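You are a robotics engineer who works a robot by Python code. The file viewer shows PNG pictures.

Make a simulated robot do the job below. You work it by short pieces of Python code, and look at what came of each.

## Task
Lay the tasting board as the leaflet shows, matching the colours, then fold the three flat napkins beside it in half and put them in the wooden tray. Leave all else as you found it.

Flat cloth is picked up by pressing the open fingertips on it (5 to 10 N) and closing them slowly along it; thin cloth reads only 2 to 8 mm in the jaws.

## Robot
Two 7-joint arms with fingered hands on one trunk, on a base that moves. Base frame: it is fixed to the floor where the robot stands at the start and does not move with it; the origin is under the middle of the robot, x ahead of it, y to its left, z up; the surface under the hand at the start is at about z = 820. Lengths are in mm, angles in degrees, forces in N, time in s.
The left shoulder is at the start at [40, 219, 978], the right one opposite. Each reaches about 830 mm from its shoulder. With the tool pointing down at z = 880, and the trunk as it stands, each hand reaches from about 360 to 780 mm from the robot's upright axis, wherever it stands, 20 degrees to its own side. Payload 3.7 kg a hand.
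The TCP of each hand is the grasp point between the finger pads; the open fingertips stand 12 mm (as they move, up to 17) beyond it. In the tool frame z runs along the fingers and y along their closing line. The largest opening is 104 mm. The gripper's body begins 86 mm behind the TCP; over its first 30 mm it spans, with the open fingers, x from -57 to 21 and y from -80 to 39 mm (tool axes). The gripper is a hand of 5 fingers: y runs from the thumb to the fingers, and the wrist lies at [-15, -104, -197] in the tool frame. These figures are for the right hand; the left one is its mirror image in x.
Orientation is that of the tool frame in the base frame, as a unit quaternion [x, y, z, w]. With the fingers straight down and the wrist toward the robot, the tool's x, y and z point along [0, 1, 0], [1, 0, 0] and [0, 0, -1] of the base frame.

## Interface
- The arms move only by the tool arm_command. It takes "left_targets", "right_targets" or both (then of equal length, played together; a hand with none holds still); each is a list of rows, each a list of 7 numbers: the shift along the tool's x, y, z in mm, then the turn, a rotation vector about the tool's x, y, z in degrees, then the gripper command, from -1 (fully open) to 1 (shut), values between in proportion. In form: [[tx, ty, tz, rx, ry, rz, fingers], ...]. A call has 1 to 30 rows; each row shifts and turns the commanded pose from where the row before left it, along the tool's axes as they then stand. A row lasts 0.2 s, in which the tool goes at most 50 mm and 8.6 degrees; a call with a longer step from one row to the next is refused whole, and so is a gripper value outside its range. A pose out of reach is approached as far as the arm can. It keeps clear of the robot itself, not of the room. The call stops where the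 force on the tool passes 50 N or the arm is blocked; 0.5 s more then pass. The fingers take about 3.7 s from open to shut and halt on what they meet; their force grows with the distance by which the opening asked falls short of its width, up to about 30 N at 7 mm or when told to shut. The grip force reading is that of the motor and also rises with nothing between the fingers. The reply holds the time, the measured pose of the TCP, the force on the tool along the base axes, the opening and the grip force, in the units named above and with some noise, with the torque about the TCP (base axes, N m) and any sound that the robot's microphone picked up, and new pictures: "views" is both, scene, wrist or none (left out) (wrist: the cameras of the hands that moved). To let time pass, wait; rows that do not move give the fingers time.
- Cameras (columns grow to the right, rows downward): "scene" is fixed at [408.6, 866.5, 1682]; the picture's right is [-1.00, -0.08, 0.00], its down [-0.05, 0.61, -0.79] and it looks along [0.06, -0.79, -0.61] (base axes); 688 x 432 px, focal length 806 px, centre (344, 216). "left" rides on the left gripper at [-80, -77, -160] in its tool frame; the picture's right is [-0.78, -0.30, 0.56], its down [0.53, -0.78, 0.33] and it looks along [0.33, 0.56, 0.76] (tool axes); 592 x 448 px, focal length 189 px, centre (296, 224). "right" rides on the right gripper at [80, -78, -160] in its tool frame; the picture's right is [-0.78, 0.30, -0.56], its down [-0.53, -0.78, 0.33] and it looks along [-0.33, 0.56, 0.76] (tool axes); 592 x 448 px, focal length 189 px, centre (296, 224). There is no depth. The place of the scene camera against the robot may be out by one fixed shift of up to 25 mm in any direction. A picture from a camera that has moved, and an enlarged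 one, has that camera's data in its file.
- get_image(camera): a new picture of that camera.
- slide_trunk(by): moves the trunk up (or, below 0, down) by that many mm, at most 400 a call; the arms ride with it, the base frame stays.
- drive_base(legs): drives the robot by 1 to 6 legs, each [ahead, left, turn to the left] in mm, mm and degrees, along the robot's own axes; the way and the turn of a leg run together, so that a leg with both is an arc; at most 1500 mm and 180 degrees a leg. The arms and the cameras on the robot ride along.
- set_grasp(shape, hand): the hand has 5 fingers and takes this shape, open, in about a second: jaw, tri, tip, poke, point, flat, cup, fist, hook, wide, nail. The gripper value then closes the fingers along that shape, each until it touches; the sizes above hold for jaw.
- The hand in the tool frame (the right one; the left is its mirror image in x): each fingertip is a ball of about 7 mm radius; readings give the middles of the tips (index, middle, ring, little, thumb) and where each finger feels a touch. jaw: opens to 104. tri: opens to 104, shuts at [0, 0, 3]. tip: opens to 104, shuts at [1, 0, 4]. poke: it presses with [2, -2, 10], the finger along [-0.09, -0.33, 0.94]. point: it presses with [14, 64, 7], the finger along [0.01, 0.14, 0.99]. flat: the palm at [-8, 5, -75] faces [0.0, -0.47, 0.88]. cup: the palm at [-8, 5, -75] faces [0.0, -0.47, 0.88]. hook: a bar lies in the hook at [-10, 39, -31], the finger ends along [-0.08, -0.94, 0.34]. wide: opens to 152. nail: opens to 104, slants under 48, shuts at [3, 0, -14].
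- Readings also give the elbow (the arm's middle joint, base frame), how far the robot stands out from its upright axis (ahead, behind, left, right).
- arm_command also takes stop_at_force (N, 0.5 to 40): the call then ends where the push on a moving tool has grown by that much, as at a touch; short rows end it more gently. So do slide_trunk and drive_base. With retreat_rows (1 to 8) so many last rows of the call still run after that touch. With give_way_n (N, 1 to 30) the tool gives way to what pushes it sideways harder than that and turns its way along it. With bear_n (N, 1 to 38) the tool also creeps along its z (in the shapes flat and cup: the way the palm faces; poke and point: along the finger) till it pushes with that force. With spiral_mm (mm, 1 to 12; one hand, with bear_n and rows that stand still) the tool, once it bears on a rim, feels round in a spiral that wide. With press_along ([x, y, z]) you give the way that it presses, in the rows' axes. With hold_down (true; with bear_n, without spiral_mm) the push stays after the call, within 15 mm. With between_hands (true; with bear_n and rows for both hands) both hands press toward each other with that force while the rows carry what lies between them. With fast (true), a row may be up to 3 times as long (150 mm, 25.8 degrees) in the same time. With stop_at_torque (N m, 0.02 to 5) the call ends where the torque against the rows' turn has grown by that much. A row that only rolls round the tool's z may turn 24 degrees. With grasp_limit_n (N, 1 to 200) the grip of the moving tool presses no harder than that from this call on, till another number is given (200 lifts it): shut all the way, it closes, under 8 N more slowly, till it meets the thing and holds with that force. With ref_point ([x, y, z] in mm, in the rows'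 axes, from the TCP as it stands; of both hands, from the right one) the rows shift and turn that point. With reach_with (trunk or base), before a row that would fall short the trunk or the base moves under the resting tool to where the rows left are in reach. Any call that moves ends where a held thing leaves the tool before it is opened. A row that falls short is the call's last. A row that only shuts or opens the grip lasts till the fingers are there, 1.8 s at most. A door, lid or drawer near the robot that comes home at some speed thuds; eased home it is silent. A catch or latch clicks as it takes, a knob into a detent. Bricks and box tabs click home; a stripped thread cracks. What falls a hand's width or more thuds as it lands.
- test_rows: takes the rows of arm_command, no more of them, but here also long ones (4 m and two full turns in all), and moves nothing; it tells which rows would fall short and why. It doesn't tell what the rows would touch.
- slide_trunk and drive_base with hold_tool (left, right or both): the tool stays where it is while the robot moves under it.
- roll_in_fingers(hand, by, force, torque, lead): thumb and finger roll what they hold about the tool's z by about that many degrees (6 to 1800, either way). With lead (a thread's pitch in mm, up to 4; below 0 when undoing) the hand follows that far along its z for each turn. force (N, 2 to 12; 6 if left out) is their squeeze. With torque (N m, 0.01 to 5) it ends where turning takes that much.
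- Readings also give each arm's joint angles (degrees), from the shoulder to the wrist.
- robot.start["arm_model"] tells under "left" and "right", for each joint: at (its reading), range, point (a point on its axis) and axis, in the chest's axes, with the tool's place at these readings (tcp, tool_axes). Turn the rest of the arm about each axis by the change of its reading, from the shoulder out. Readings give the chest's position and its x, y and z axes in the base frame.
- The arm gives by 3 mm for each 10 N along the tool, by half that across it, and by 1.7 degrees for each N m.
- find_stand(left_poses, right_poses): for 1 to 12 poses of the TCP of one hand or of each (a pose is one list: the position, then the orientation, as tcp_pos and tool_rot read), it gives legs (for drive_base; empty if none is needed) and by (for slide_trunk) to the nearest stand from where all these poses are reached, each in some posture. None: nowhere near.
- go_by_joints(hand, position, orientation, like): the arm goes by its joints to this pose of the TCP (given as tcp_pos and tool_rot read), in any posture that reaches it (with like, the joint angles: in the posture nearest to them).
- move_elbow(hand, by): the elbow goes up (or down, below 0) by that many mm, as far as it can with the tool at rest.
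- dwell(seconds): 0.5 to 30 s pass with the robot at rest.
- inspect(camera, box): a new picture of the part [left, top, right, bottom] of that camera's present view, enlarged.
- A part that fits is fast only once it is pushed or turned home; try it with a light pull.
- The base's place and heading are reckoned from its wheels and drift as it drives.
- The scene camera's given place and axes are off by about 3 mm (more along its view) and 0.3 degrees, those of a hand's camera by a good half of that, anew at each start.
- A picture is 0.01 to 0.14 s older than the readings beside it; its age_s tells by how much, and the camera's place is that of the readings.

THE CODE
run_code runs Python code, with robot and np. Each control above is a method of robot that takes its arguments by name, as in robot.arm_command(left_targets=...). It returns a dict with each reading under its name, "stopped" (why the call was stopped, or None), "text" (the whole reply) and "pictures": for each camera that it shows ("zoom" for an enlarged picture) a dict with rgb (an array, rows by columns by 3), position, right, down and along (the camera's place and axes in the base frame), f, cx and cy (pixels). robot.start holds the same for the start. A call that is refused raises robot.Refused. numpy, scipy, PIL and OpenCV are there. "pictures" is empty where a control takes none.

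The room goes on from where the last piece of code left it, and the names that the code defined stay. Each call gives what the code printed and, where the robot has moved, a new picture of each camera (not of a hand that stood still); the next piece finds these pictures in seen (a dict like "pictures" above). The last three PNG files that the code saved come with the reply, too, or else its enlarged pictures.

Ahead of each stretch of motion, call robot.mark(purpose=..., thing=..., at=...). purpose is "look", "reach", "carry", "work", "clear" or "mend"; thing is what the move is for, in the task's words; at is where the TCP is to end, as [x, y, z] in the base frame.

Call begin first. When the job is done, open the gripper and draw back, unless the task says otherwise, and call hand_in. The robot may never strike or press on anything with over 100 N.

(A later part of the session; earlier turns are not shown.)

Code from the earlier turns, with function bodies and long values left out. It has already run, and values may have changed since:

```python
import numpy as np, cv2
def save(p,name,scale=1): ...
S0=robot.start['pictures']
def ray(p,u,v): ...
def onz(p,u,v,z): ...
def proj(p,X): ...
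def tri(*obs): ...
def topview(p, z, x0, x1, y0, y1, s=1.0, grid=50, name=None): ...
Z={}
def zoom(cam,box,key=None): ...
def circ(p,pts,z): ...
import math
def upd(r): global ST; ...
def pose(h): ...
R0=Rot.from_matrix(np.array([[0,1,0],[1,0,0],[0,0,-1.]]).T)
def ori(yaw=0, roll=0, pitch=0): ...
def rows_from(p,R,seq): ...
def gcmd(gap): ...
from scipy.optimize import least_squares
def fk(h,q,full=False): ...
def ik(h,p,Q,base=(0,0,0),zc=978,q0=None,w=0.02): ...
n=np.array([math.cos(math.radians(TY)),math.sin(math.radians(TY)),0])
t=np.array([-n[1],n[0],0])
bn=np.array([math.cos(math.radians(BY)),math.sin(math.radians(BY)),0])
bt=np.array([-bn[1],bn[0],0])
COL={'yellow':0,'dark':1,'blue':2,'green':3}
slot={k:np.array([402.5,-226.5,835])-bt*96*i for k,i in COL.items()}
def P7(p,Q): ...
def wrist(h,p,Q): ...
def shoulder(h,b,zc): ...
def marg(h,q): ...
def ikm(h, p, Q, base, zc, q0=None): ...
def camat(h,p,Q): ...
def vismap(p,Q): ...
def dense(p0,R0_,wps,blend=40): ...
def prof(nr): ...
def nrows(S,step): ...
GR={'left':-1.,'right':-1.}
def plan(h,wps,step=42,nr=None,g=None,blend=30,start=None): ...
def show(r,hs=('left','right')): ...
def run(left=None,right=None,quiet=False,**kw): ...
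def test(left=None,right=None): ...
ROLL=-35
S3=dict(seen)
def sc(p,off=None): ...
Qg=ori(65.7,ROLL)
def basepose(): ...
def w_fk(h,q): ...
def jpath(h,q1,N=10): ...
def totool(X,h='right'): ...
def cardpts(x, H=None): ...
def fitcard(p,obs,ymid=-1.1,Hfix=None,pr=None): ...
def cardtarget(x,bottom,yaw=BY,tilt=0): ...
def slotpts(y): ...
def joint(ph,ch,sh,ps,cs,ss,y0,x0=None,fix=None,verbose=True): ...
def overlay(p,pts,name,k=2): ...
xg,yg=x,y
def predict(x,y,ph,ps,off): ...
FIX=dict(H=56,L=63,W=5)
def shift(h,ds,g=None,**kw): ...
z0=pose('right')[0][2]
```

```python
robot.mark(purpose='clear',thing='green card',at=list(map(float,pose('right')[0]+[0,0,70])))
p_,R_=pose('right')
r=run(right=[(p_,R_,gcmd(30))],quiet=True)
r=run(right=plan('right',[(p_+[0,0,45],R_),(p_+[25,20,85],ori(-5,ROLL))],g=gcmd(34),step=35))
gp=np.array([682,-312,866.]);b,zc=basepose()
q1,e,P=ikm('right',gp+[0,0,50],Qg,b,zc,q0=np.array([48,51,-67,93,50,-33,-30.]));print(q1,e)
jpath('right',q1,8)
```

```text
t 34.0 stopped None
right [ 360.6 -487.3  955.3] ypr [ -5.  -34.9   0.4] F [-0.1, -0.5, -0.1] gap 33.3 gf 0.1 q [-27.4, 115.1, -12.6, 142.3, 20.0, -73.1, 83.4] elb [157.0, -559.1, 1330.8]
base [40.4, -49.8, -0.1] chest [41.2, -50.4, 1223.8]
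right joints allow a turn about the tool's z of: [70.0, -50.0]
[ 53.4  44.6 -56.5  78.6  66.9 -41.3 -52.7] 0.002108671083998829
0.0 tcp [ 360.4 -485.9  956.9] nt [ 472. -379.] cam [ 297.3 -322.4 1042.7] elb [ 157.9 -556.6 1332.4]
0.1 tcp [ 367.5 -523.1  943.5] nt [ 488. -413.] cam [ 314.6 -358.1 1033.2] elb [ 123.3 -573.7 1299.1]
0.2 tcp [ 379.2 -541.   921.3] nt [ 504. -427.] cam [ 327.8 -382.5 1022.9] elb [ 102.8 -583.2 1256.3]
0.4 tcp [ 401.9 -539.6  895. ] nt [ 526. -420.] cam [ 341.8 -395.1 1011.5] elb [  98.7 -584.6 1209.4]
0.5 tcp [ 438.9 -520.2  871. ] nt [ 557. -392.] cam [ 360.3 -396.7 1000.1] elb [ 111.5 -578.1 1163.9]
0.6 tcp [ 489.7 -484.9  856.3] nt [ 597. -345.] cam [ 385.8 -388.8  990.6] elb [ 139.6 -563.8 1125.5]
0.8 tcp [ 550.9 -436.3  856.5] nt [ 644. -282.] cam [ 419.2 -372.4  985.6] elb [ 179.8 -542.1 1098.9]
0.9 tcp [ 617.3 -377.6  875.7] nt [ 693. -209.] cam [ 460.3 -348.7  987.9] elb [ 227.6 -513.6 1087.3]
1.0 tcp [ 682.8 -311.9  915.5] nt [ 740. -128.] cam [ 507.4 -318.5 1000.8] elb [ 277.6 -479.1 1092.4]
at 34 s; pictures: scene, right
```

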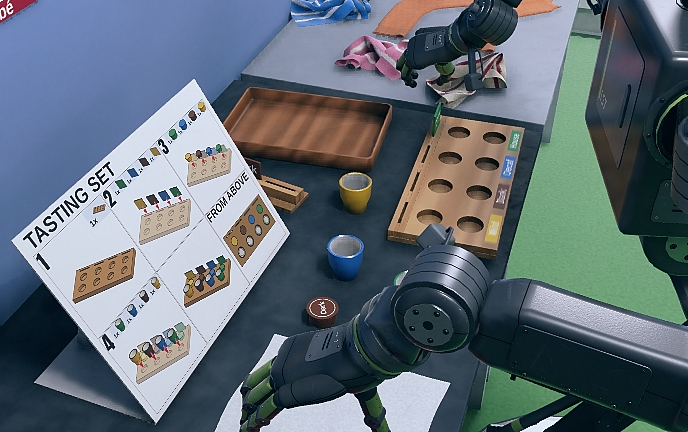

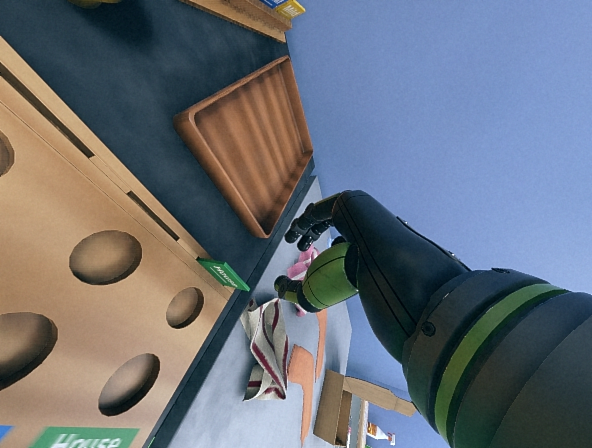

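```python
for tp,Q in [((560,-400,1020),ori(40,ROLL)),((620,-360,1030),ori(55,ROLL))]:
    q1,e,P=ikm('right',tp,Q,b,zc,q0=np.array([48,51,-57,93,50,-43,-10.]));print(q1,e)
    jpath('right',q1,6)
```

```text
[ 57.3  72.2 -58.7 115.7  47.8 -56.4  -2.3] 0.005869993622710838
0.0 tcp [ 360.4 -485.9  956.9] nt [ 472. -379.] cam [ 297.3 -322.4 1042.7] elb [ 157.9 -556.6 1332.4]
0.2 tcp [ 369.9 -511.8  961.9] nt [ 488. -401.] cam [ 310.3 -347.4 1048.6] elb [ 119.6 -571.4 1309.9]
0.3 tcp [ 386.7 -518.9  959.9] nt [ 506. -404.] cam [ 321.9 -360.5 1053.7] elb [  97.3 -580.9 1276.1]
0.5 tcp [ 415.8 -508.6  957.6] nt [ 531. -386.] cam [ 335.6 -362.8 1059.5] elb [  93.9 -585.  1238.1]
0.7 tcp [ 457.5 -483.3  962.8] nt [ 565. -351.] cam [ 353.2 -356.6 1068.4] elb [ 109.1 -583.5 1203.8]
0.8 tcp [ 508.  -446.   982.3] nt [ 605. -303.] cam [ 375.  -344.8 1082.9] elb [ 140.  -576.7 1180.4]
1.0 tcp [ 561.  -400.1 1019.6] nt [ 644. -245.] cam [ 400.2 -329.9 1104.9] elb [ 181.1 -564.7 1173.1]
[ 61.4  61.6 -57.2 101.7  62.  -52.9 -27.5] 0.005281632205386435
0.0 tcp [ 360.4 -485.9  956.9] nt [ 472. -379.] cam [ 297.3 -322.4 1042.7] elb [ 157.9 -556.6 1332.4]
0.2 tcp [ 371.2 -519.8  956.3] nt [ 491. -409.] cam [ 315.6 -355.1 1045.1] elb [ 116.6 -574.1 1301.3]
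0.3 tcp [ 392.5 -527.5  946.9] nt [ 514. -411.] cam [ 331.6 -372.1 1048.1] elb [  96.9 -583.4 1257.2]
0.5 tcp [ 431.7 -511.3  939.3] nt [ 547. -385.] cam [ 351.  -375.2 1053.5] elb [ 102.1 -584.5 1210.7]
0.7 tcp [ 488.1 -475.   945.3] nt [ 593. -336.] cam [ 376.7 -367.9 1064.4] elb [ 130.6 -577.2 1172.6]
0.8 tcp [ 554.8 -423.1  973.9] nt [ 644. -268.] cam [ 409.2 -353.5 1083.7] elb [ 176.6 -561.9 1152.3]
1.0 tcp [ 621.  -360.  1029.5] nt [ 692. -191.] cam [ 447.4 -333.8 1114.9] elb [ 231.  -539.  1155.7]
at 34 s; pictures: none, as the robot has not moved
```

```python
def gj(h,p,Q,like):
    r=upd(robot.go_by_joints(hand=h,position=list(map(float,p)),orientation=list(map(float,Q.as_quat())),like=list(map(float,like))));show(r,[h]);return r
robot.mark(purpose='reach',thing='dark card',at=list(map(float,gp)))
gj('right',tp,Q,q1)
s=plan('right',[(gp+[-8,-4,75],Qg),(gp+[0,0,38],Qg)],step=35);test(right=s)
r=run(right=s)
zoom('right',[215,215,314,290],'d1');zoom('right',[265,165,364,240],'h2');
```

```text
t 38.0 stopped None
right [ 620.1 -360.4 1029.8] ypr [ 54.9 -34.8  -0. ] F [0.3, -0.2, -0.1] gap 33.3 gf 0.1 q [61.7, 61.9, -57.3, 102.3, 61.9, -53.2, -26.9] elb [229.9, -541.9, 1156.0]
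base [40.4, -49.9, -0.1] chest [42.1, -50.0, 1223.2]
TEST every row is in reach
right fingertips at the last pose, as now bent (base frame): [[687.0, -288.0, 896.0], [701.0, -294.0, 906.0], [669.0, -313.0, 964.0], [673.0, -316.0, 976.0], [674.0, -336.0, 902.0]]
t 39.6 stopped None
right [ 681.4 -311.6  903.7] ypr [ 66.  -35.2   0. ] F [0.4, -0.1, 0.0] gap 33.3 gf 0.0 q [55.1, 45.9, -61.9, 78.8, 67.8, -37.6, -51.1] elb [277.1, -485.0, 1098.0]
base [40.4, -49.9, -0.1] chest [42.4, -49.8, 1223.2]
right joints allow a turn about the tool's z of: [240.0, -150.0]
at 40 s; pictures: scene, right, 133_zoom.png, 134_zoom.png
```

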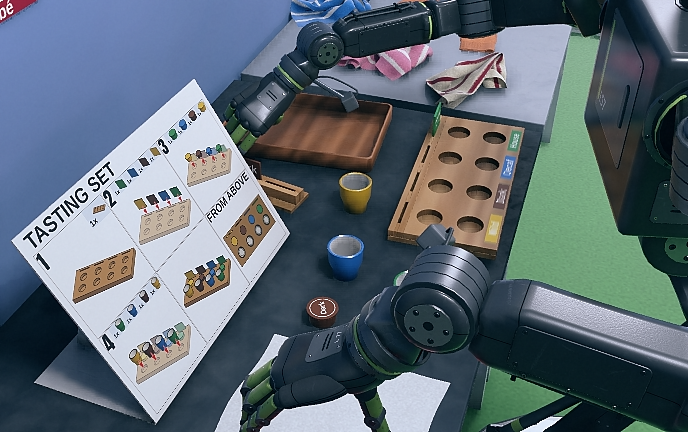

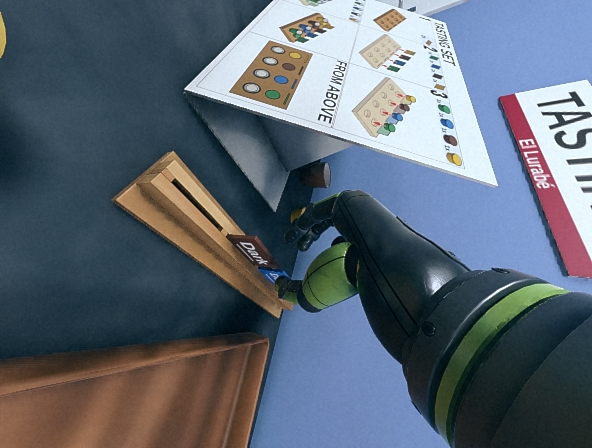

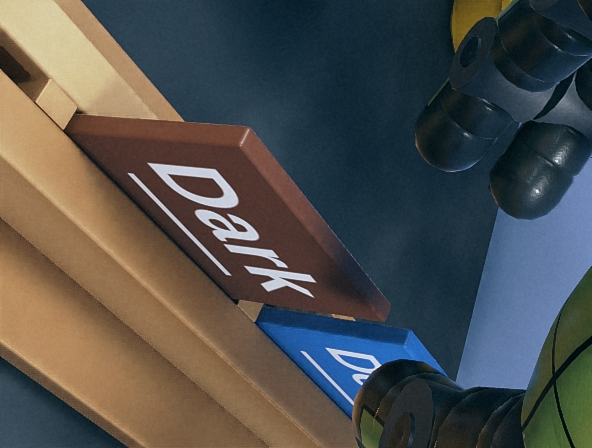

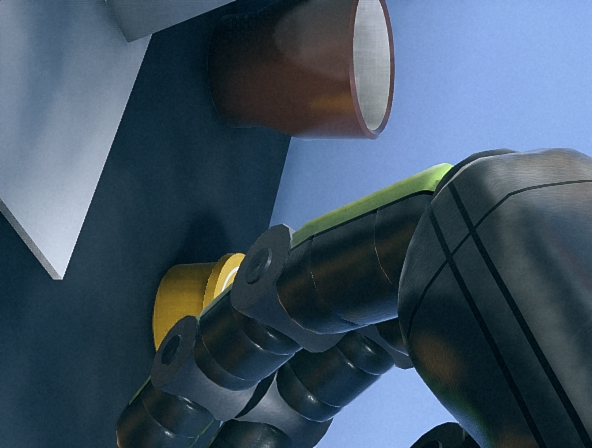

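```python
def fitstand(p,obs,g0,E=35.6,yaw0=-24.3):
    # upright card in the holder: top centre xyz, yaw
    def pts(v):
        a=-np.array([math.cos(math.radians(v[3])),math.sin(math.radians(v[3])),0]);b_=np.array([a[1],-a[0],0]);o=np.array(v[:3]);d=np.array([0,0,-v[4]])
        return dict(nt=o+a*30-b_*2,NT=o+a*30+b_*2,ft=o-a*30-b_*2,FT=o-a*30+b_*2,nb=o+a*30-b_*2+d,NB=o+a*30+b_*2+d,fb=o-a*30-b_*2+d)
    def f(v):
        C=pts(v);return np.concatenate([(proj(p,C[k])-uv)/1.5 for k,uv in obs.items()]+[[(v[4]-E)/.5,(v[3]-yaw0)/1.]])
    s=least_squares(f,np.r_[g0,yaw0,E]);print('card top',s.x.round(1),'maxres',np.abs(s.fun).max().round(1));return s.x
v=fitstand(Z['d1'],dict(nt=(239,144),NT=(248,126),ft=(386,322),FT=(392,305),nb=(63,130),NB=(76,114),fb=(236,299)),[682,-312,879])
for z in (874,877,880):
    print(z,circ(Z['h2'],[(373,138),(350,60),(395,60),(356,115),(390,112),(353,10),(388,5)],z))
print(onz(Z['h2'],208,70,815),onz(Z['h2'],152,320,815),onz(Z['h2'],62,279,817),onz(Z['h2'],150,36,817),onz(Z['h2'],130,43,817),onz(Z['h2'],291,138,815)@n,onz(Z['d1'],497,210,815)@n)
```

```text
card top [ 673.8 -310.   880.8  -23.5   35.7] maxres 1.9
874 (array([ 853.2, -123.3]), np.float64(28.03025182334165), np.float64(0.6291995014260173))
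877 (array([ 844.1, -128.4]), np.float64(27.293260101430747), np.float64(0.6126561315373256))
880 (array([ 835. , -133.5]), np.float64(26.556268379508875), np.float64(0.5961127616487182))
[ 843.7 -128.   815. ] [ 831. -227.  815.] [ 769.3 -232.9  817. ] [ 795.4 -141.4  817. ] [ 784.  -150.2  817. ] 930.6333926084328 932.980231032106
at 40 s; pictures: none, as the robot has not moved
```

```python
Qg=ori(66.0,ROLL)
gp=v[:3]+[0,0,-13]+Qg.apply([0,0.7,0])
r=run(right=plan('right',[(gp+[0,0,24],Qg),(gp,Qg)],nr=4,blend=8),stop_at_force=8)
zoom('right',[235,215,334,290],'d2');
```

```text
t 41.6 stopped None
right [ 674.5 -309.5  867.4] ypr [ 66.  -35.2   0. ] F [0.1, -0.1, 0.0] gap 33.3 gf 0.0 q [51.6, 44.8, -62.5, 77.1, 66.4, -33.5, -51.8] elb [271.9, -480.9, 1084.2]
base [40.4, -49.9, -0.1] chest [42.4, -49.7, 1223.2]
right joints allow a turn about the tool's z of: [110.0, -150.0]
at 42 s; pictures: scene, right, 137_zoom.png
```

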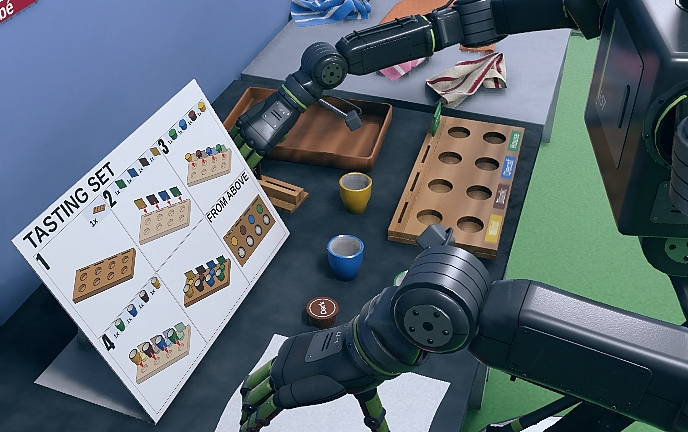

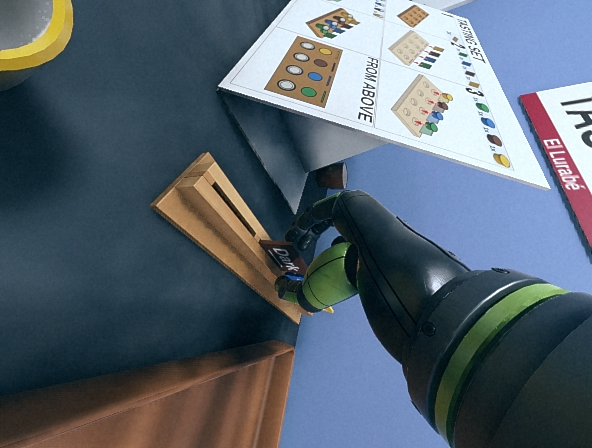

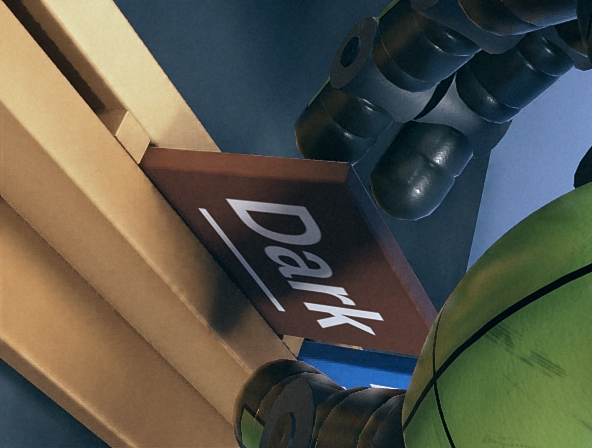

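```python
v2=fitstand(Z['d2'],dict(nt=(343,182),NT=(350,163),nb=(139,165),NB=(150,147),fb=(282,336)),v[:3])
ty=totool(v2[:3]+[0,0,-13]);print(ty)
dy=float(np.clip(ty[1]+0.7,-3,3))
def pinch(dy=0):
    r=upd(robot.arm_command(right_targets=[[0,dy,0,0,0,0,gcmd(20)],[0,0,0,0,0,0,1],[0,0,0,0,0,0,1]],grasp_limit_n=18));GR['right']=1.;show(r,['right']);return r
r=pinch(dy)
robot.mark(purpose='carry',thing='dark card',at=list(map(float,slot['dark']+[0,0,32])))
r=shift('right',[[0,0,6],[0,0,10],[0,0,16],[0,0,20]],stop_at_force=10)
zoom('right',[225,215,324,290],'d3');
```

```text
card top [ 672.2 -310.   880.9  -23.7   35.4] maxres 2.3
[ 1.3 -1.4 -1.5]
t 44.5 stopped None
right [ 675.1 -310.   868.4] ypr [ 66.  -35.3  -0. ] F [0.5, 1.1, 0.3] gap 0.0 gf 18.0 q [51.6, 44.9, -62.4, 77.0, 66.6, -33.5, -52.0] elb [271.9, -480.9, 1084.2]
base [40.5, -49.8, -0.1] chest [42.6, -49.5, 1223.2]
left_mean force: [0.07, -0.15, -0.23]|right_mean force: [0.54, 0.86, 0.2]|right_touch: [[8.4, 2.2, 4.6], [-8.4, 1.3, 3.6], -, -, [-0.2, -1.2, 1.8]]|right joints allow a turn about the tool's z of: [110.0, -150.0]
t 47.1 stopped None
right [ 674.9 -310.4  919.9] ypr [ 66.  -34.8   0.2] F [0.3, -0.3, 0.2] gap 0.0 gf 18.0 q [56.7, 47.6, -62.6, 82.0, 67.5, -39.5, -48.3] elb [274.9, -492.1, 1107.2]
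base [40.4, -49.9, -0.1] chest [42.4, -49.8, 1223.5]
right_touch: [[8.0, 1.7, 3.8], [-9.6, 0.1, 2.7], -, -, [0.7, -2.9, 2.3]]|right joints allow a turn about the tool's z of: [250.0, -150.0]
at 47 s; pictures: scene, right, 141_zoom.png
```

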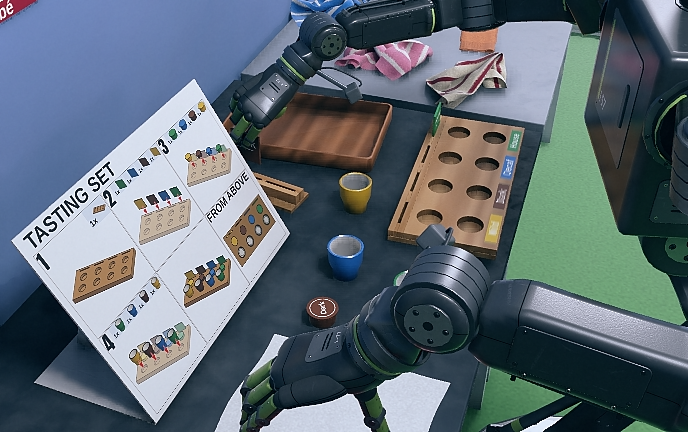

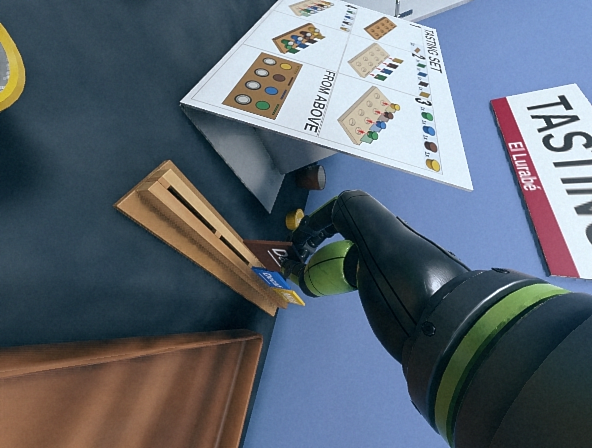

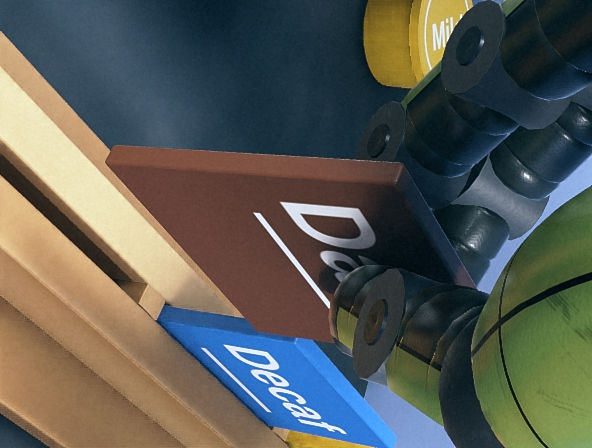

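```python
zoom('right',[270,150,350,235],'h3')
xd,e=fitcard(Z['d3'],dict(nb=(105,163),NB=(113,145),nt=(396,183),NT=(402,163),fb=(257,333)),Hfix=56);print(xd.round(2),e)
BY=-11.7
bn=np.array([math.cos(math.radians(BY)),math.sin(math.radians(BY)),0]);bt=np.array([-bn[1],bn[0],0])
slot={k:np.array([335.3,-506.2,839.2])+bt*96*(3-i) for k,i in COL.items()}
pT,QT=cardtarget(xd,slot['dark']+[0,0,12],BY)
s=plan('right',[((600,-330,965),ori(52,ROLL)),(pT+[40,0,70],ori(0,ROLL)),(pT+[0,0,25],QT),(pT,QT)],step=38)
test(right=s)
```

```text
[23.3 -0.8 38.4  0.5 -1.7  1.4 56. ] 1.1718312537039612
TEST every row is in reach
right fingertips at the last pose, as now bent (base frame): [[382.0, -313.0, 888.0], [379.0, -327.0, 898.0], [372.0, -300.0, 963.0], [370.0, -308.0, 974.0], [368.0, -316.0, 894.0]]
at 47 s; pictures: scene, 143_zoom.png
```

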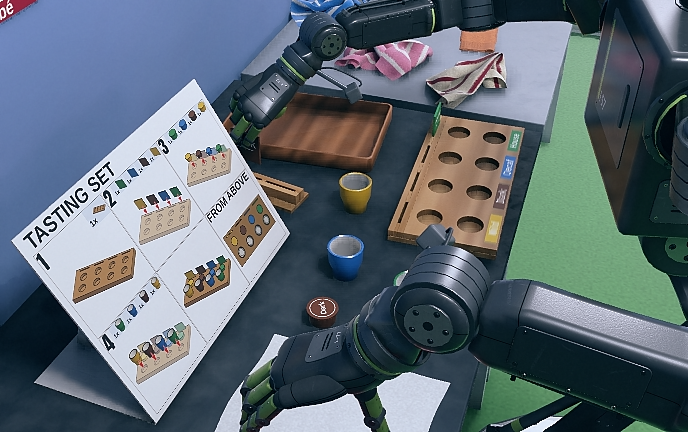

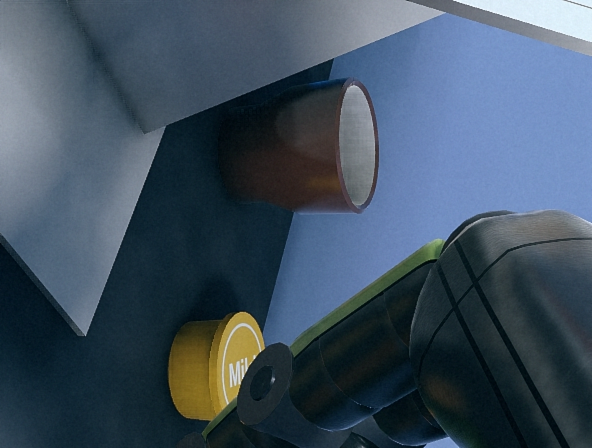

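```python
r=run(right=s)
def cardviews(k):
    c=proj(sc(S0['scene']),slot[k]+[0,0,22])
    zoom('right',[200,205,310,290],'ph');zoom('scene',[c[0]-55,c[1]-35,c[0]+55,c[1]+35],'ps')
cardviews('dark')
```

```text
t 50.6 stopped None
right [ 374.5 -316.5  895.5] ypr [-10.9 -33.1  -0.9] F [0.2, 0.1, 0.0] gap 0.6 gf 17.9 q [74.1, 46.0, -113.3, 136.1, 26.4, -114.2, 93.4] elb [301.9, -485.1, 1153.0]
base [40.4, -49.9, -0.1] chest [41.7, -49.6, 1223.7]
right_touch: [[8.0, 1.3, 3.8], [-9.9, 1.7, 3.1], -, -, [0.4, -3.9, 1.5]]|right joints allow a turn about the tool's z of: [0.0, -270.0]
at 51 s; pictures: scene, right, 147_zoom.png, 148_zoom.png
```

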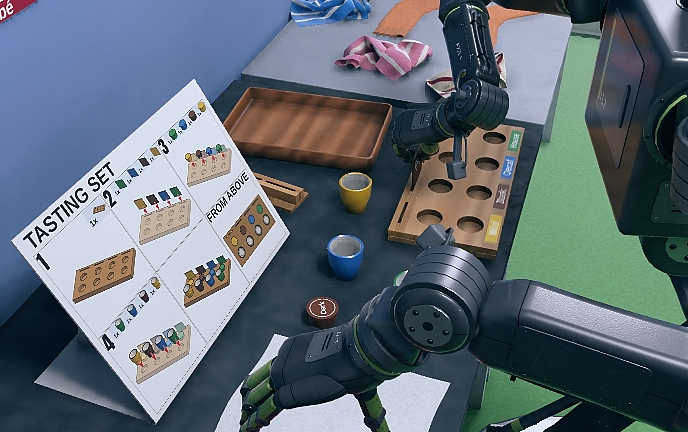

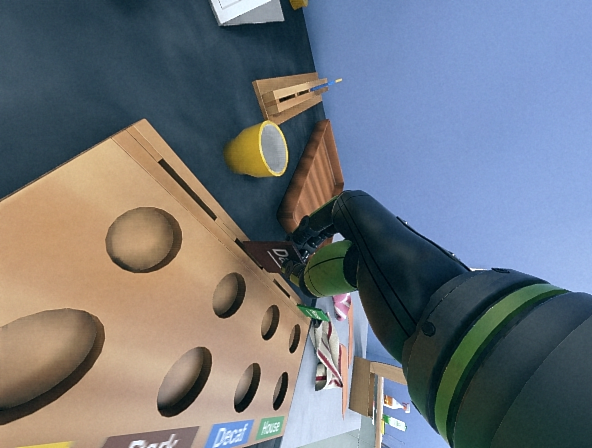

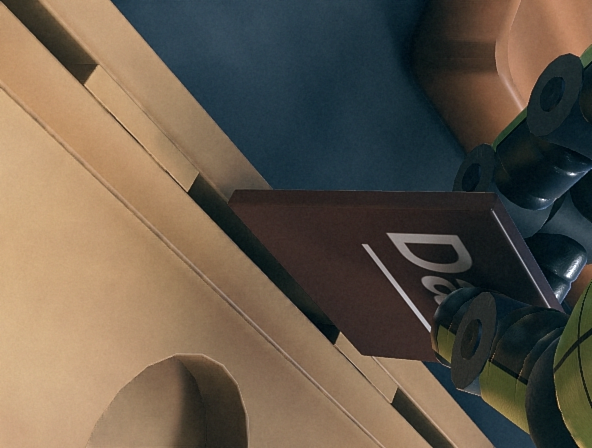

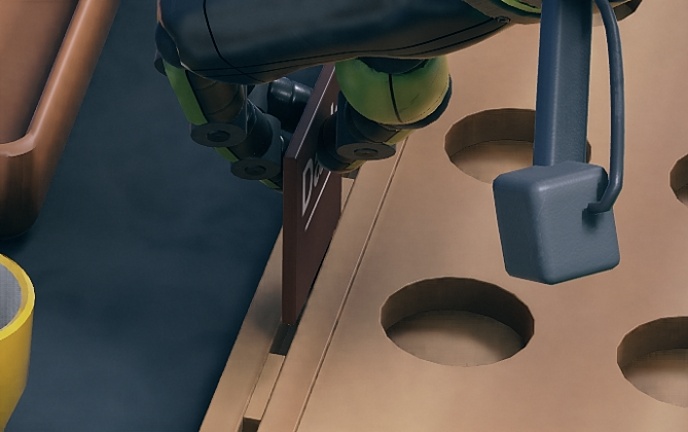

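```python
SOFF=np.array([-1.6,14.9,0.4])
x,y,rel,ang=joint(Z['ph'],dict(nb=(228,203),NB=(235,190),nt=(490,208),NT=(495,192),fb=(362,355)),{'N':(200,173),'n':(187,192),'f':(334,345),'F1':(98,65),'f1':(84,86),'N-1':(399,389),'n-1':(392,402)},
 Z['ps'],dict(NB=(282,322),nb=(293,324),NT=(284,155),nt=(296,158),fb=(341,215)),dict(N=(269,353),n=(285,355),F1=(243,417),f1=(260,420)),slot['dark'],xd,FIX)
pT,QT=cardtarget(x,y[:3]+[0,0,3],y[3]);p2,_=cardtarget(x,y[:3]+[0,0,-13],y[3])
s=plan('right',[(pT,QT)],nr=2);test(right=s+[(p2,QT,1)])
```

```text
card [23.36, -1.87, 38.89, 3.38, -1.15, 2.13, 55.98] 
slot [375.68, -320.53, 838.82, -11.6, 63.08, 4.87, 95.77] off [-0.8 10.6 -2.2] maxres 1.8 rms 0.74
card bottom rel slot (along,across,down) [2.02, -3.22, -11.32] angles [2.69, 0.74, 0.92]
TEST every row is in reach
right fingertips at the last pose, as now bent (base frame): [[383.0, -314.0, 863.0], [380.0, -329.0, 874.0], [370.0, -300.0, 939.0], [368.0, -307.0, 950.0], [369.0, -318.0, 869.0]]
at 51 s; pictures: scene
```

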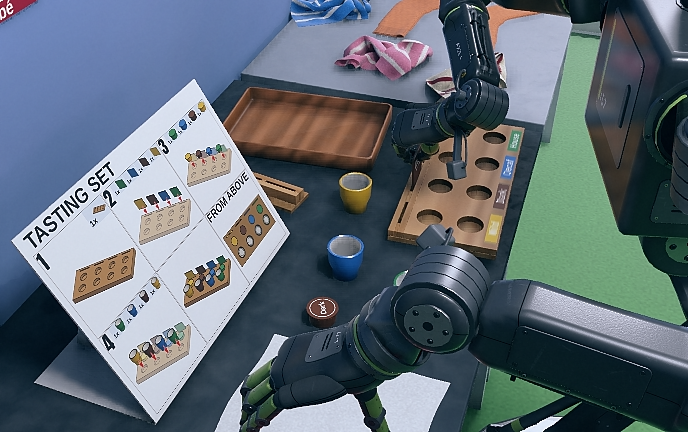

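```python
xd,yd=x,y
r=run(right=s);print(pT,(QT*R0.inv()).as_euler('ZXY',degrees=True))
cardviews('dark')
```

```text
t 51.4 stopped None
right [ 375.1 -317.4  887.3] ypr [-11.6 -33.8  -3.9] F [0.2, -0.1, 0.0] gap 0.6 gf 17.8 q [72.6, 44.9, -115.6, 135.4, 21.9, -115.3, 94.6] elb [304.0, -481.0, 1145.0]
base [40.4, -49.9, -0.1] chest [41.5, -49.5, 1223.9]
right_touch: [[8.0, 1.2, 3.5], [-10.1, 1.5, 2.9], -, -, [-0.1, -3.2, 2.0]]|right joints allow a turn about the tool's z of: [0.0, -280.0]
[ 375.2 -318.1  887.2] [-11.8 -33.8  -4.1]
at 51 s; pictures: scene, right, 153_zoom.png, 154_zoom.png
```

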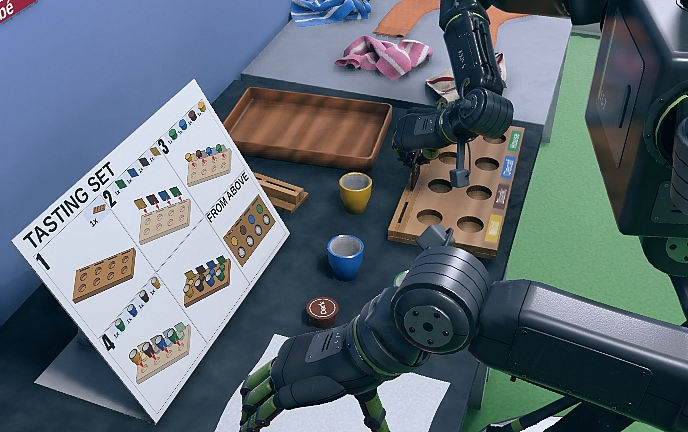

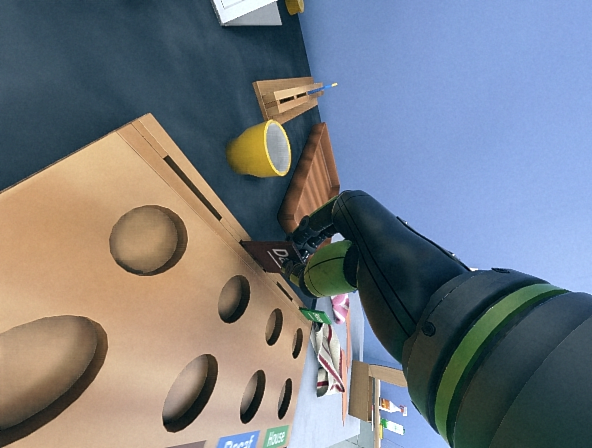

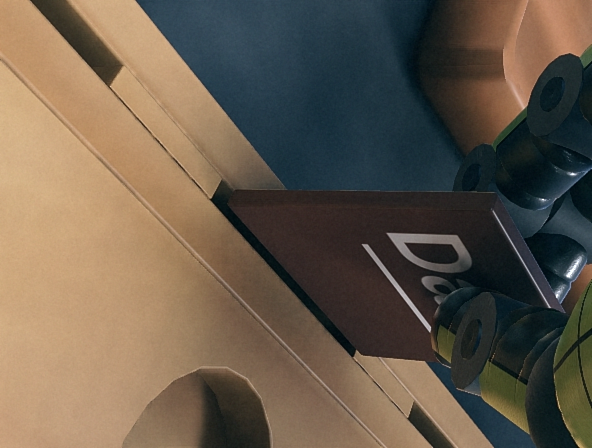

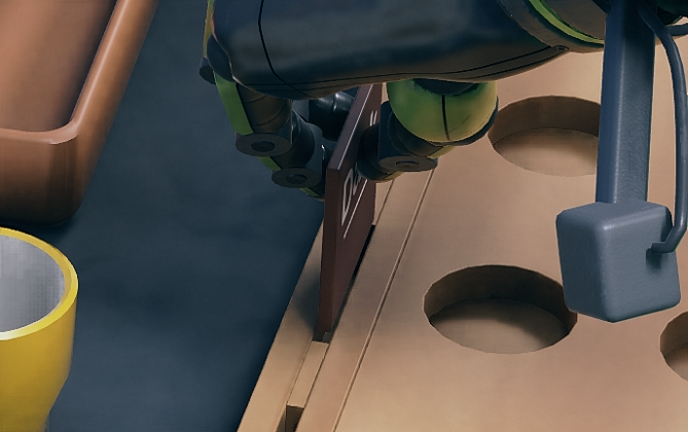

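```python
x,y,rel,ang=joint(Z['ph'],dict(nb=(228,203),NB=(235,190),nt=(490,208),NT=(495,192),fb=(362,355)),{'N':(222,179),'n':(209,198),'f':(353,358),'F1':(124,65),'f1':(109,87),'N-1':(415,402),'n-1':(408,416)},
 Z['ps'],dict(NB=(318,329),nb=(329,332),NT=(326,167),nt=(338,170),fb=(373,220)),dict(N=(312,341),n=(328,343),f=(377,225),F1=(287,405),f1=(304,408)),slot['dark'],xd,FIX)
def insert(rel):
    z0=pose('right')[0][2]
    r=shift('right',[-bt*rel[0]-bn*rel[1]+[0,0,-.5]]+[[0,0,-2]]*3+[[0,0,-3]]*5,stop_at_force=5)
    print('sank',z0-pose('right')[0][2]);return r
if abs(rel[0])<2.5 and abs(rel[1])<2.5:
    r=insert(rel);cardviews('dark')
```

```text
card [23.11, -1.8, 39.39, 3.66, -1.14, 2.14, 55.93] 
slot [375.67, -319.82, 839.15, -11.67, 63.1, 4.96, 95.57] off [-0.5 11.6 -1.5] maxres 2.1 rms 0.79
card bottom rel slot (along,across,down) [-0.51, -0.17, -2.54] angles [0.45, 0.01, -0.11]
t 53.7 stopped stopped in row 9 (right hand): the force on the tool changed by as much as was asked; the commanded pose now lies on the row's line, as far along as the tool got
right [ 376.4 -317.1  872.7] ypr [-11.7 -33.9  -3.9] F [0.1, -0.4, 1.7] gap 0.6 gf 18.2 q [72.0, 43.9, -117.6, 133.4, 20.8, -113.8, 96.0] elb [306.1, -477.0, 1141.0]
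base [40.4, -49.9, -0.1] chest [41.5, -49.3, 1223.1]
right_touch: [[8.0, 0.5, 4.1], [-9.8, 2.1, 2.8], -, -, [-1.3, -3.0, 1.5]]|right joints allow a turn about the tool's z of: [0.0, -280.0]
sank 14.599999999999909
at 54 s; pictures: scene, right, 157_zoom.png, 158_zoom.png
```

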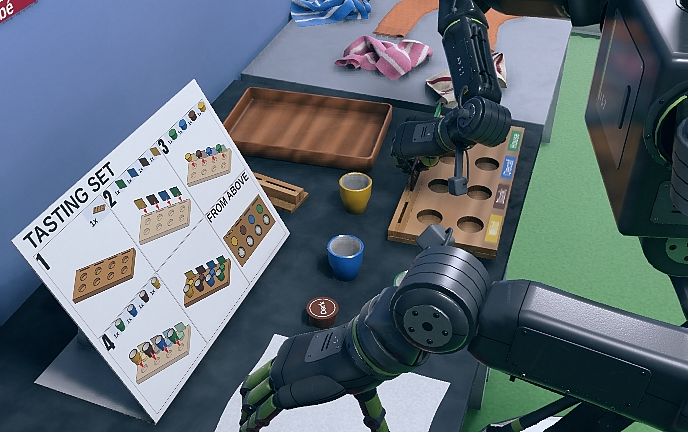

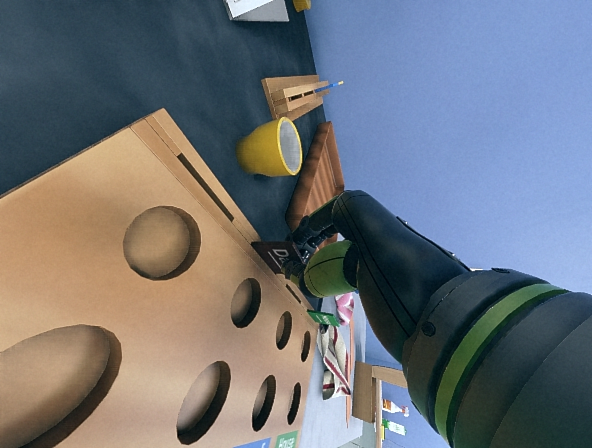

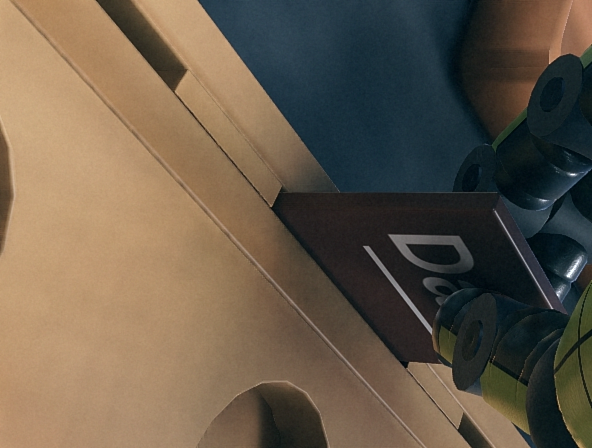

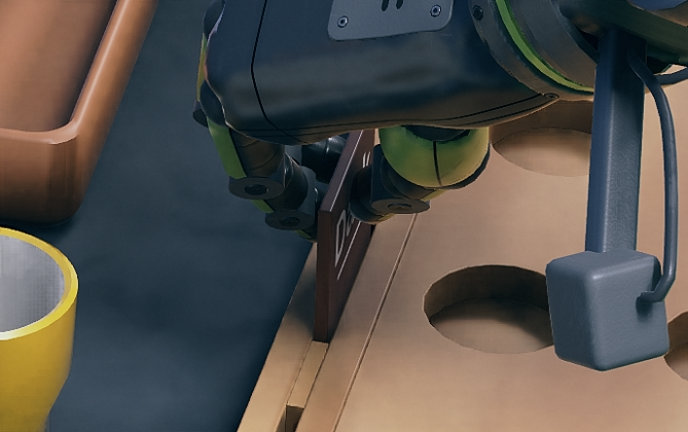

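```python
def release_to(wps,purpose_thing,at,g=gcmd(34),up=42):
    p_,R_=pose('right')
    robot.mark(purpose='clear',thing=purpose_thing[0],at=list(map(float,p_+[0,0,up])))
    run(right=[(p_,R_,gcmd(26))],quiet=True)
    s=plan('right',[(p_+[0,0,up+12],R_)]+wps,g=g,step=40,blend=22)
    r=test(right=s)
    if 'every row' not in r['text']:return None
    robot.mark(purpose='reach',thing=purpose_thing[1],at=list(map(float,at)))
    return run(right=s)
gp=np.array([738,-339.3,868.])
r=release_to([((560,-350,985),ori(40,ROLL)),(gp+[-15,0,70],Qg),(gp+[0,0,36],Qg)],('dark card','blue card'),gp)
zoom('right',[215,215,314,290],'d1');zoom('right',[275,125,374,200],'h4');
```

```text
TEST every row is in reach
right fingertips at the last pose, as now bent (base frame): [[741.0, -319.0, 896.0], [755.0, -325.0, 907.0], [724.0, -341.0, 965.0], [729.0, -344.0, 978.0], [731.0, -359.0, 903.0]]
t 59.0 stopped None
right [ 737.4 -340.1  904.6] ypr [ 66.3 -35.2   0.4] F [0.2, -0.1, 0.0] gap 33.9 gf 0.1 q [78.5, 40.0, -99.2, 57.0, 112.3, -24.1, -76.1] elb [330.0, -459.3, 1170.1]
base [40.4, -49.9, -0.1] chest [42.6, -49.9, 1223.5]
right joints allow a turn about the tool's z of: [10.0, -40.0]
at 59 s; pictures: scene, right, 163_zoom.png, 164_zoom.png
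```

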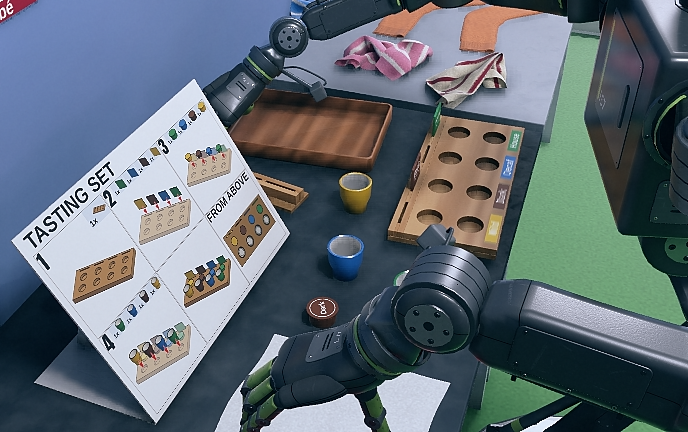

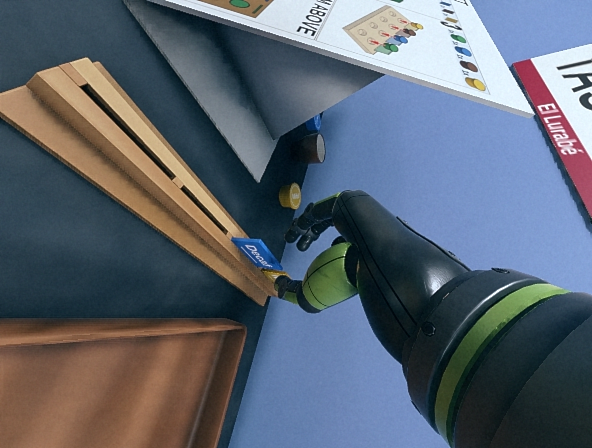

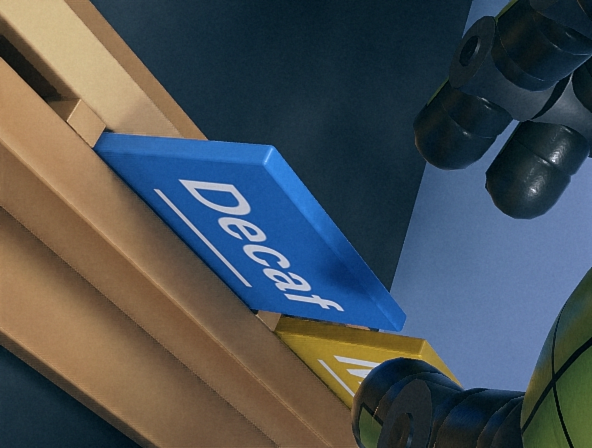

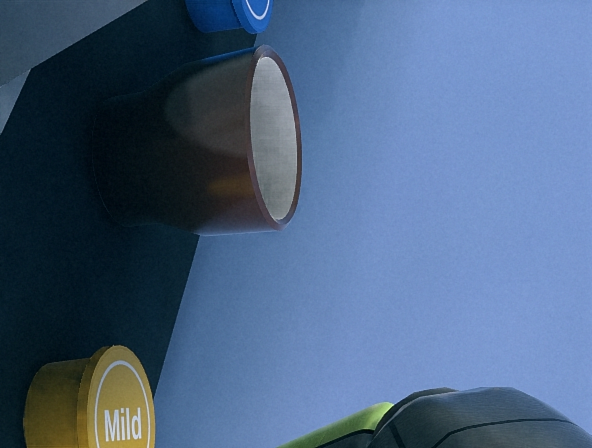

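```python
S4=dict(seen)
zoom('right',[262,80,362,155],'h5')
zoom('right',[250,150,349,225],'h6')
v=fitstand(Z['d1'],dict(nt=(267,165),NT=(274,146),ft=(401,333),FT=(406,316),nb=(93,148),NB=(105,131),fb=(252,309)),gp+[0,0,13],yaw0=-23.8)
gp=v[:3]+[0,0,-13]+Qg.apply([0,0.7,0])
s=plan('right',[(gp+[0,0,24],Qg),(gp,Qg)],nr=4,blend=8)
if 'every row' in test(right=s)['text']:
    r=run(right=s,stop_at_force=8)
    zoom('right',[235,215,334,290],'d2');
```

```text
card top [ 739.4 -340.2  880.4  -23.9   36.4] maxres 1.9
TEST every row is in reach
right fingertips at the last pose, as now bent (base frame): [[745.0, -315.0, 859.0], [759.0, -321.0, 870.0], [726.0, -340.0, 928.0], [731.0, -345.0, 938.0], [731.0, -362.0, 865.0]]
t 61.0 stopped None
right [ 740.3 -339.4  867.2] ypr [ 66.  -34.8   0. ] F [-0.3, -0.4, 0.2] gap 33.9 gf 0.0 q [72.0, 36.7, -93.4, 50.3, 115.2, -24.1, -84.1] elb [332.9, -444.0, 1141.1]
base [40.4, -49.9, -0.1] chest [42.9, -49.8, 1223.5]
right joints allow a turn about the tool's z of: [10.0, -30.0]
at 61 s; pictures: scene, right, 166_zoom.png, 167_zoom.png, 170_zoom.png
```

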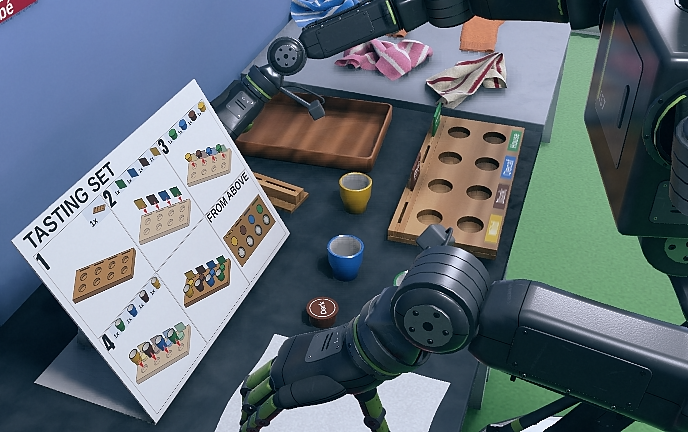

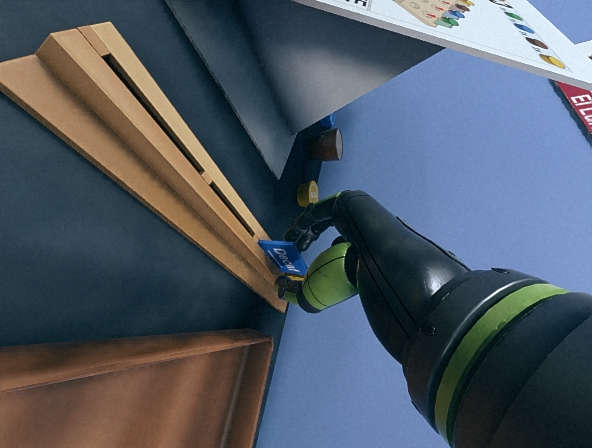

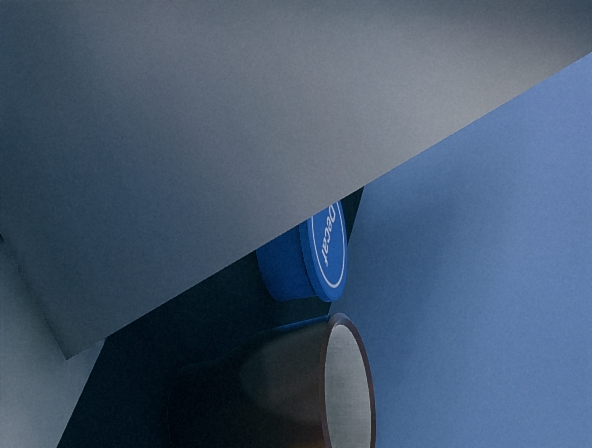

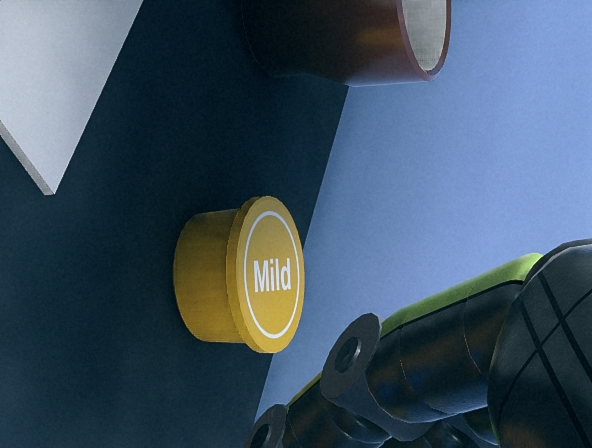

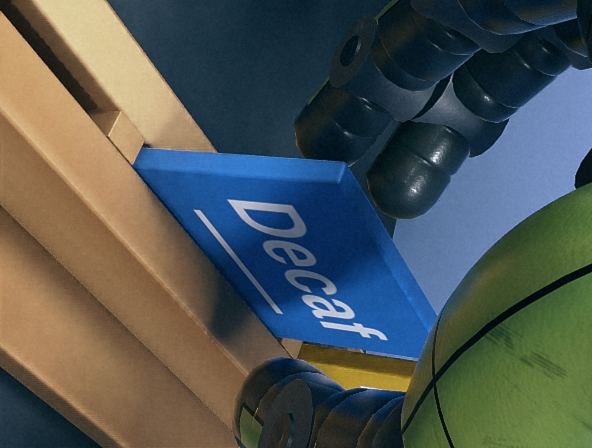

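```python
v2=fitstand(Z['d2'],dict(nt=(339,182),NT=(345,162),nb=(133,165),NB=(145,146),fb=(278,338)),v[:3])
ty=totool(v2[:3]+[0,0,-13]);print(ty)
r=pinch(float(np.clip(ty[1]+0.7,-3,3)))
robot.mark(purpose='carry',thing='blue card',at=list(map(float,slot['blue']+[0,0,32])))
r=shift('right',[[0,0,6],[0,0,10],[0,0,16],[0,0,20]],stop_at_force=10)
zoom('right',[225,215,324,290],'d3');
def nt(X):return np.round([np.dot(X[:2],n[:2]),np.dot(X[:2],t[:2])],0)
for z in (839,842,845):
    c1=circ(Z['h6'],[(265,196),(236,265),(266,353),(304,270),(245,212),(293,215),(245,330),(293,332)],z)
    c2=circ(Z['h5'],[(331,302),(307,240),(347,250),(313,275),(344,290),(341,205)],z)
    print(z,'yellow',c1,nt(c1[0]),'blue',c2,nt(c2[0]))
for z in (874,877,880):
    c1=circ(Z['h4'],[(266,45),(246,130),(281,229),(302,140),(252,65),(288,68),(257,200),(298,200)],z);print(z,c1,nt(c1[0]))
print('strut',nt(onz(Z['h5'],67,358,817)),'plate',nt(onz(Z['h6'],54,194,815)),'wall',nt(onz(Z['h6'],347,88,815)),nt(onz(Z['h6'],255,420,815)))
print('strut top',tri((S4['right'],385,74),(Z['h3'],446,13)),nt(tri((S4['right'],385,74),(Z['h3'],446,13))[0]),'leaflet top',tri((S4['right'],533,114),(S3['right'],454,233)))
```

```text
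card top [ 737.  -339.9  880.6  -24.    35.7] maxres 1.7
[ 2.1 -1.8 -2. ]
t 63.4 stopped None
right [ 739.4 -339.5  867. ] ypr [ 66.1 -34.7   0. ] F [0.0, 1.1, 0.0] gap 3.5 gf 18.1 q [71.9, 36.9, -93.3, 50.6, 115.1, -24.1, -84.1] elb [332.1, -444.1, 1140.9]
base [40.4, -49.9, -0.1] chest [42.9, -49.6, 1223.5]
left_mean force: [-0.09, -0.05, -0.25]|right_mean force: [0.43, 0.76, 0.13]|right_touch: [[6.4, -0.5, 4.7], [-9.8, -0.4, 2.7], -, -, [0.5, -3.6, 0.4]]|right joints allow a turn about the tool's z of: [10.0, -30.0]
t 65.9 stopped None
right [ 739.  -340.5  919.3] ypr [ 66.  -34.9  -0. ] F [0.0, -0.2, -0.2] gap 3.2 gf 17.6 q [80.3, 40.6, -99.3, 57.9, 112.0, -25.5, -74.8] elb [328.9, -461.0, 1177.3]
base [40.4, -49.9, -0.1] chest [42.7, -49.7, 1222.5]
right_touch: [[7.6, 0.2, 3.1], [-10.6, 0.0, 1.5], -, -, [-0.4, -3.4, 2.7]]|right joints allow a turn about the tool's z of: [10.0, -40.0]
839 yellow (array([ 847.8, -223.4]), np.float64(23.91498357515362), np.float64(0.5131226067019625)) [877.  -1.] blue (array([893.4, -19.2]), np.float64(24.01117403682871), np.float64(0.5273936333506112)) [869. 208.]
842 yellow (array([ 842.1, -225.8]), np.float64(23.4395365855874), np.float64(0.5029213620359833)) [872.  -5.] blue (array([886.8, -25.7]), np.float64(23.533814712074822), np.float64(0.5169086704585216)) [864. 200.]
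845 yellow (array([ 836.5, -228.3]), np.float64(22.964089596017963), np.float64(0.4927201173699224)) [867.  -9.] blue (array([880.2, -32.2]), np.float64(23.056455387285325), np.float64(0.5064237075677941)) [860. 192.]
874 (array([ 852.9, -127. ]), np.float64(27.478114119068078), np.float64(0.4770112823585276)) [857.  94.]
877 (array([ 845.4, -132.7]), np.float64(26.766860086647164), np.float64(0.4646641395881616)) [851.  86.]
880 (array([ 837.9, -138.3]), np.float64(26.055606054240624), np.float64(0.4523169968178485)) [846.  79.]
strut [795.  51.] plate [805. -30.] wall [929. 132.] [934. -20.]
strut top (array([ 659. , -214.5,  973.7]), [14.256371224655672, 14.25637122465553]) [692. -40.] leaflet top (array([ 723.4, -221. , 1078.8]), [1.08621248358574, 1.086212483586099])
at 66 s; pictures: scene, right, 174_zoom.png
```

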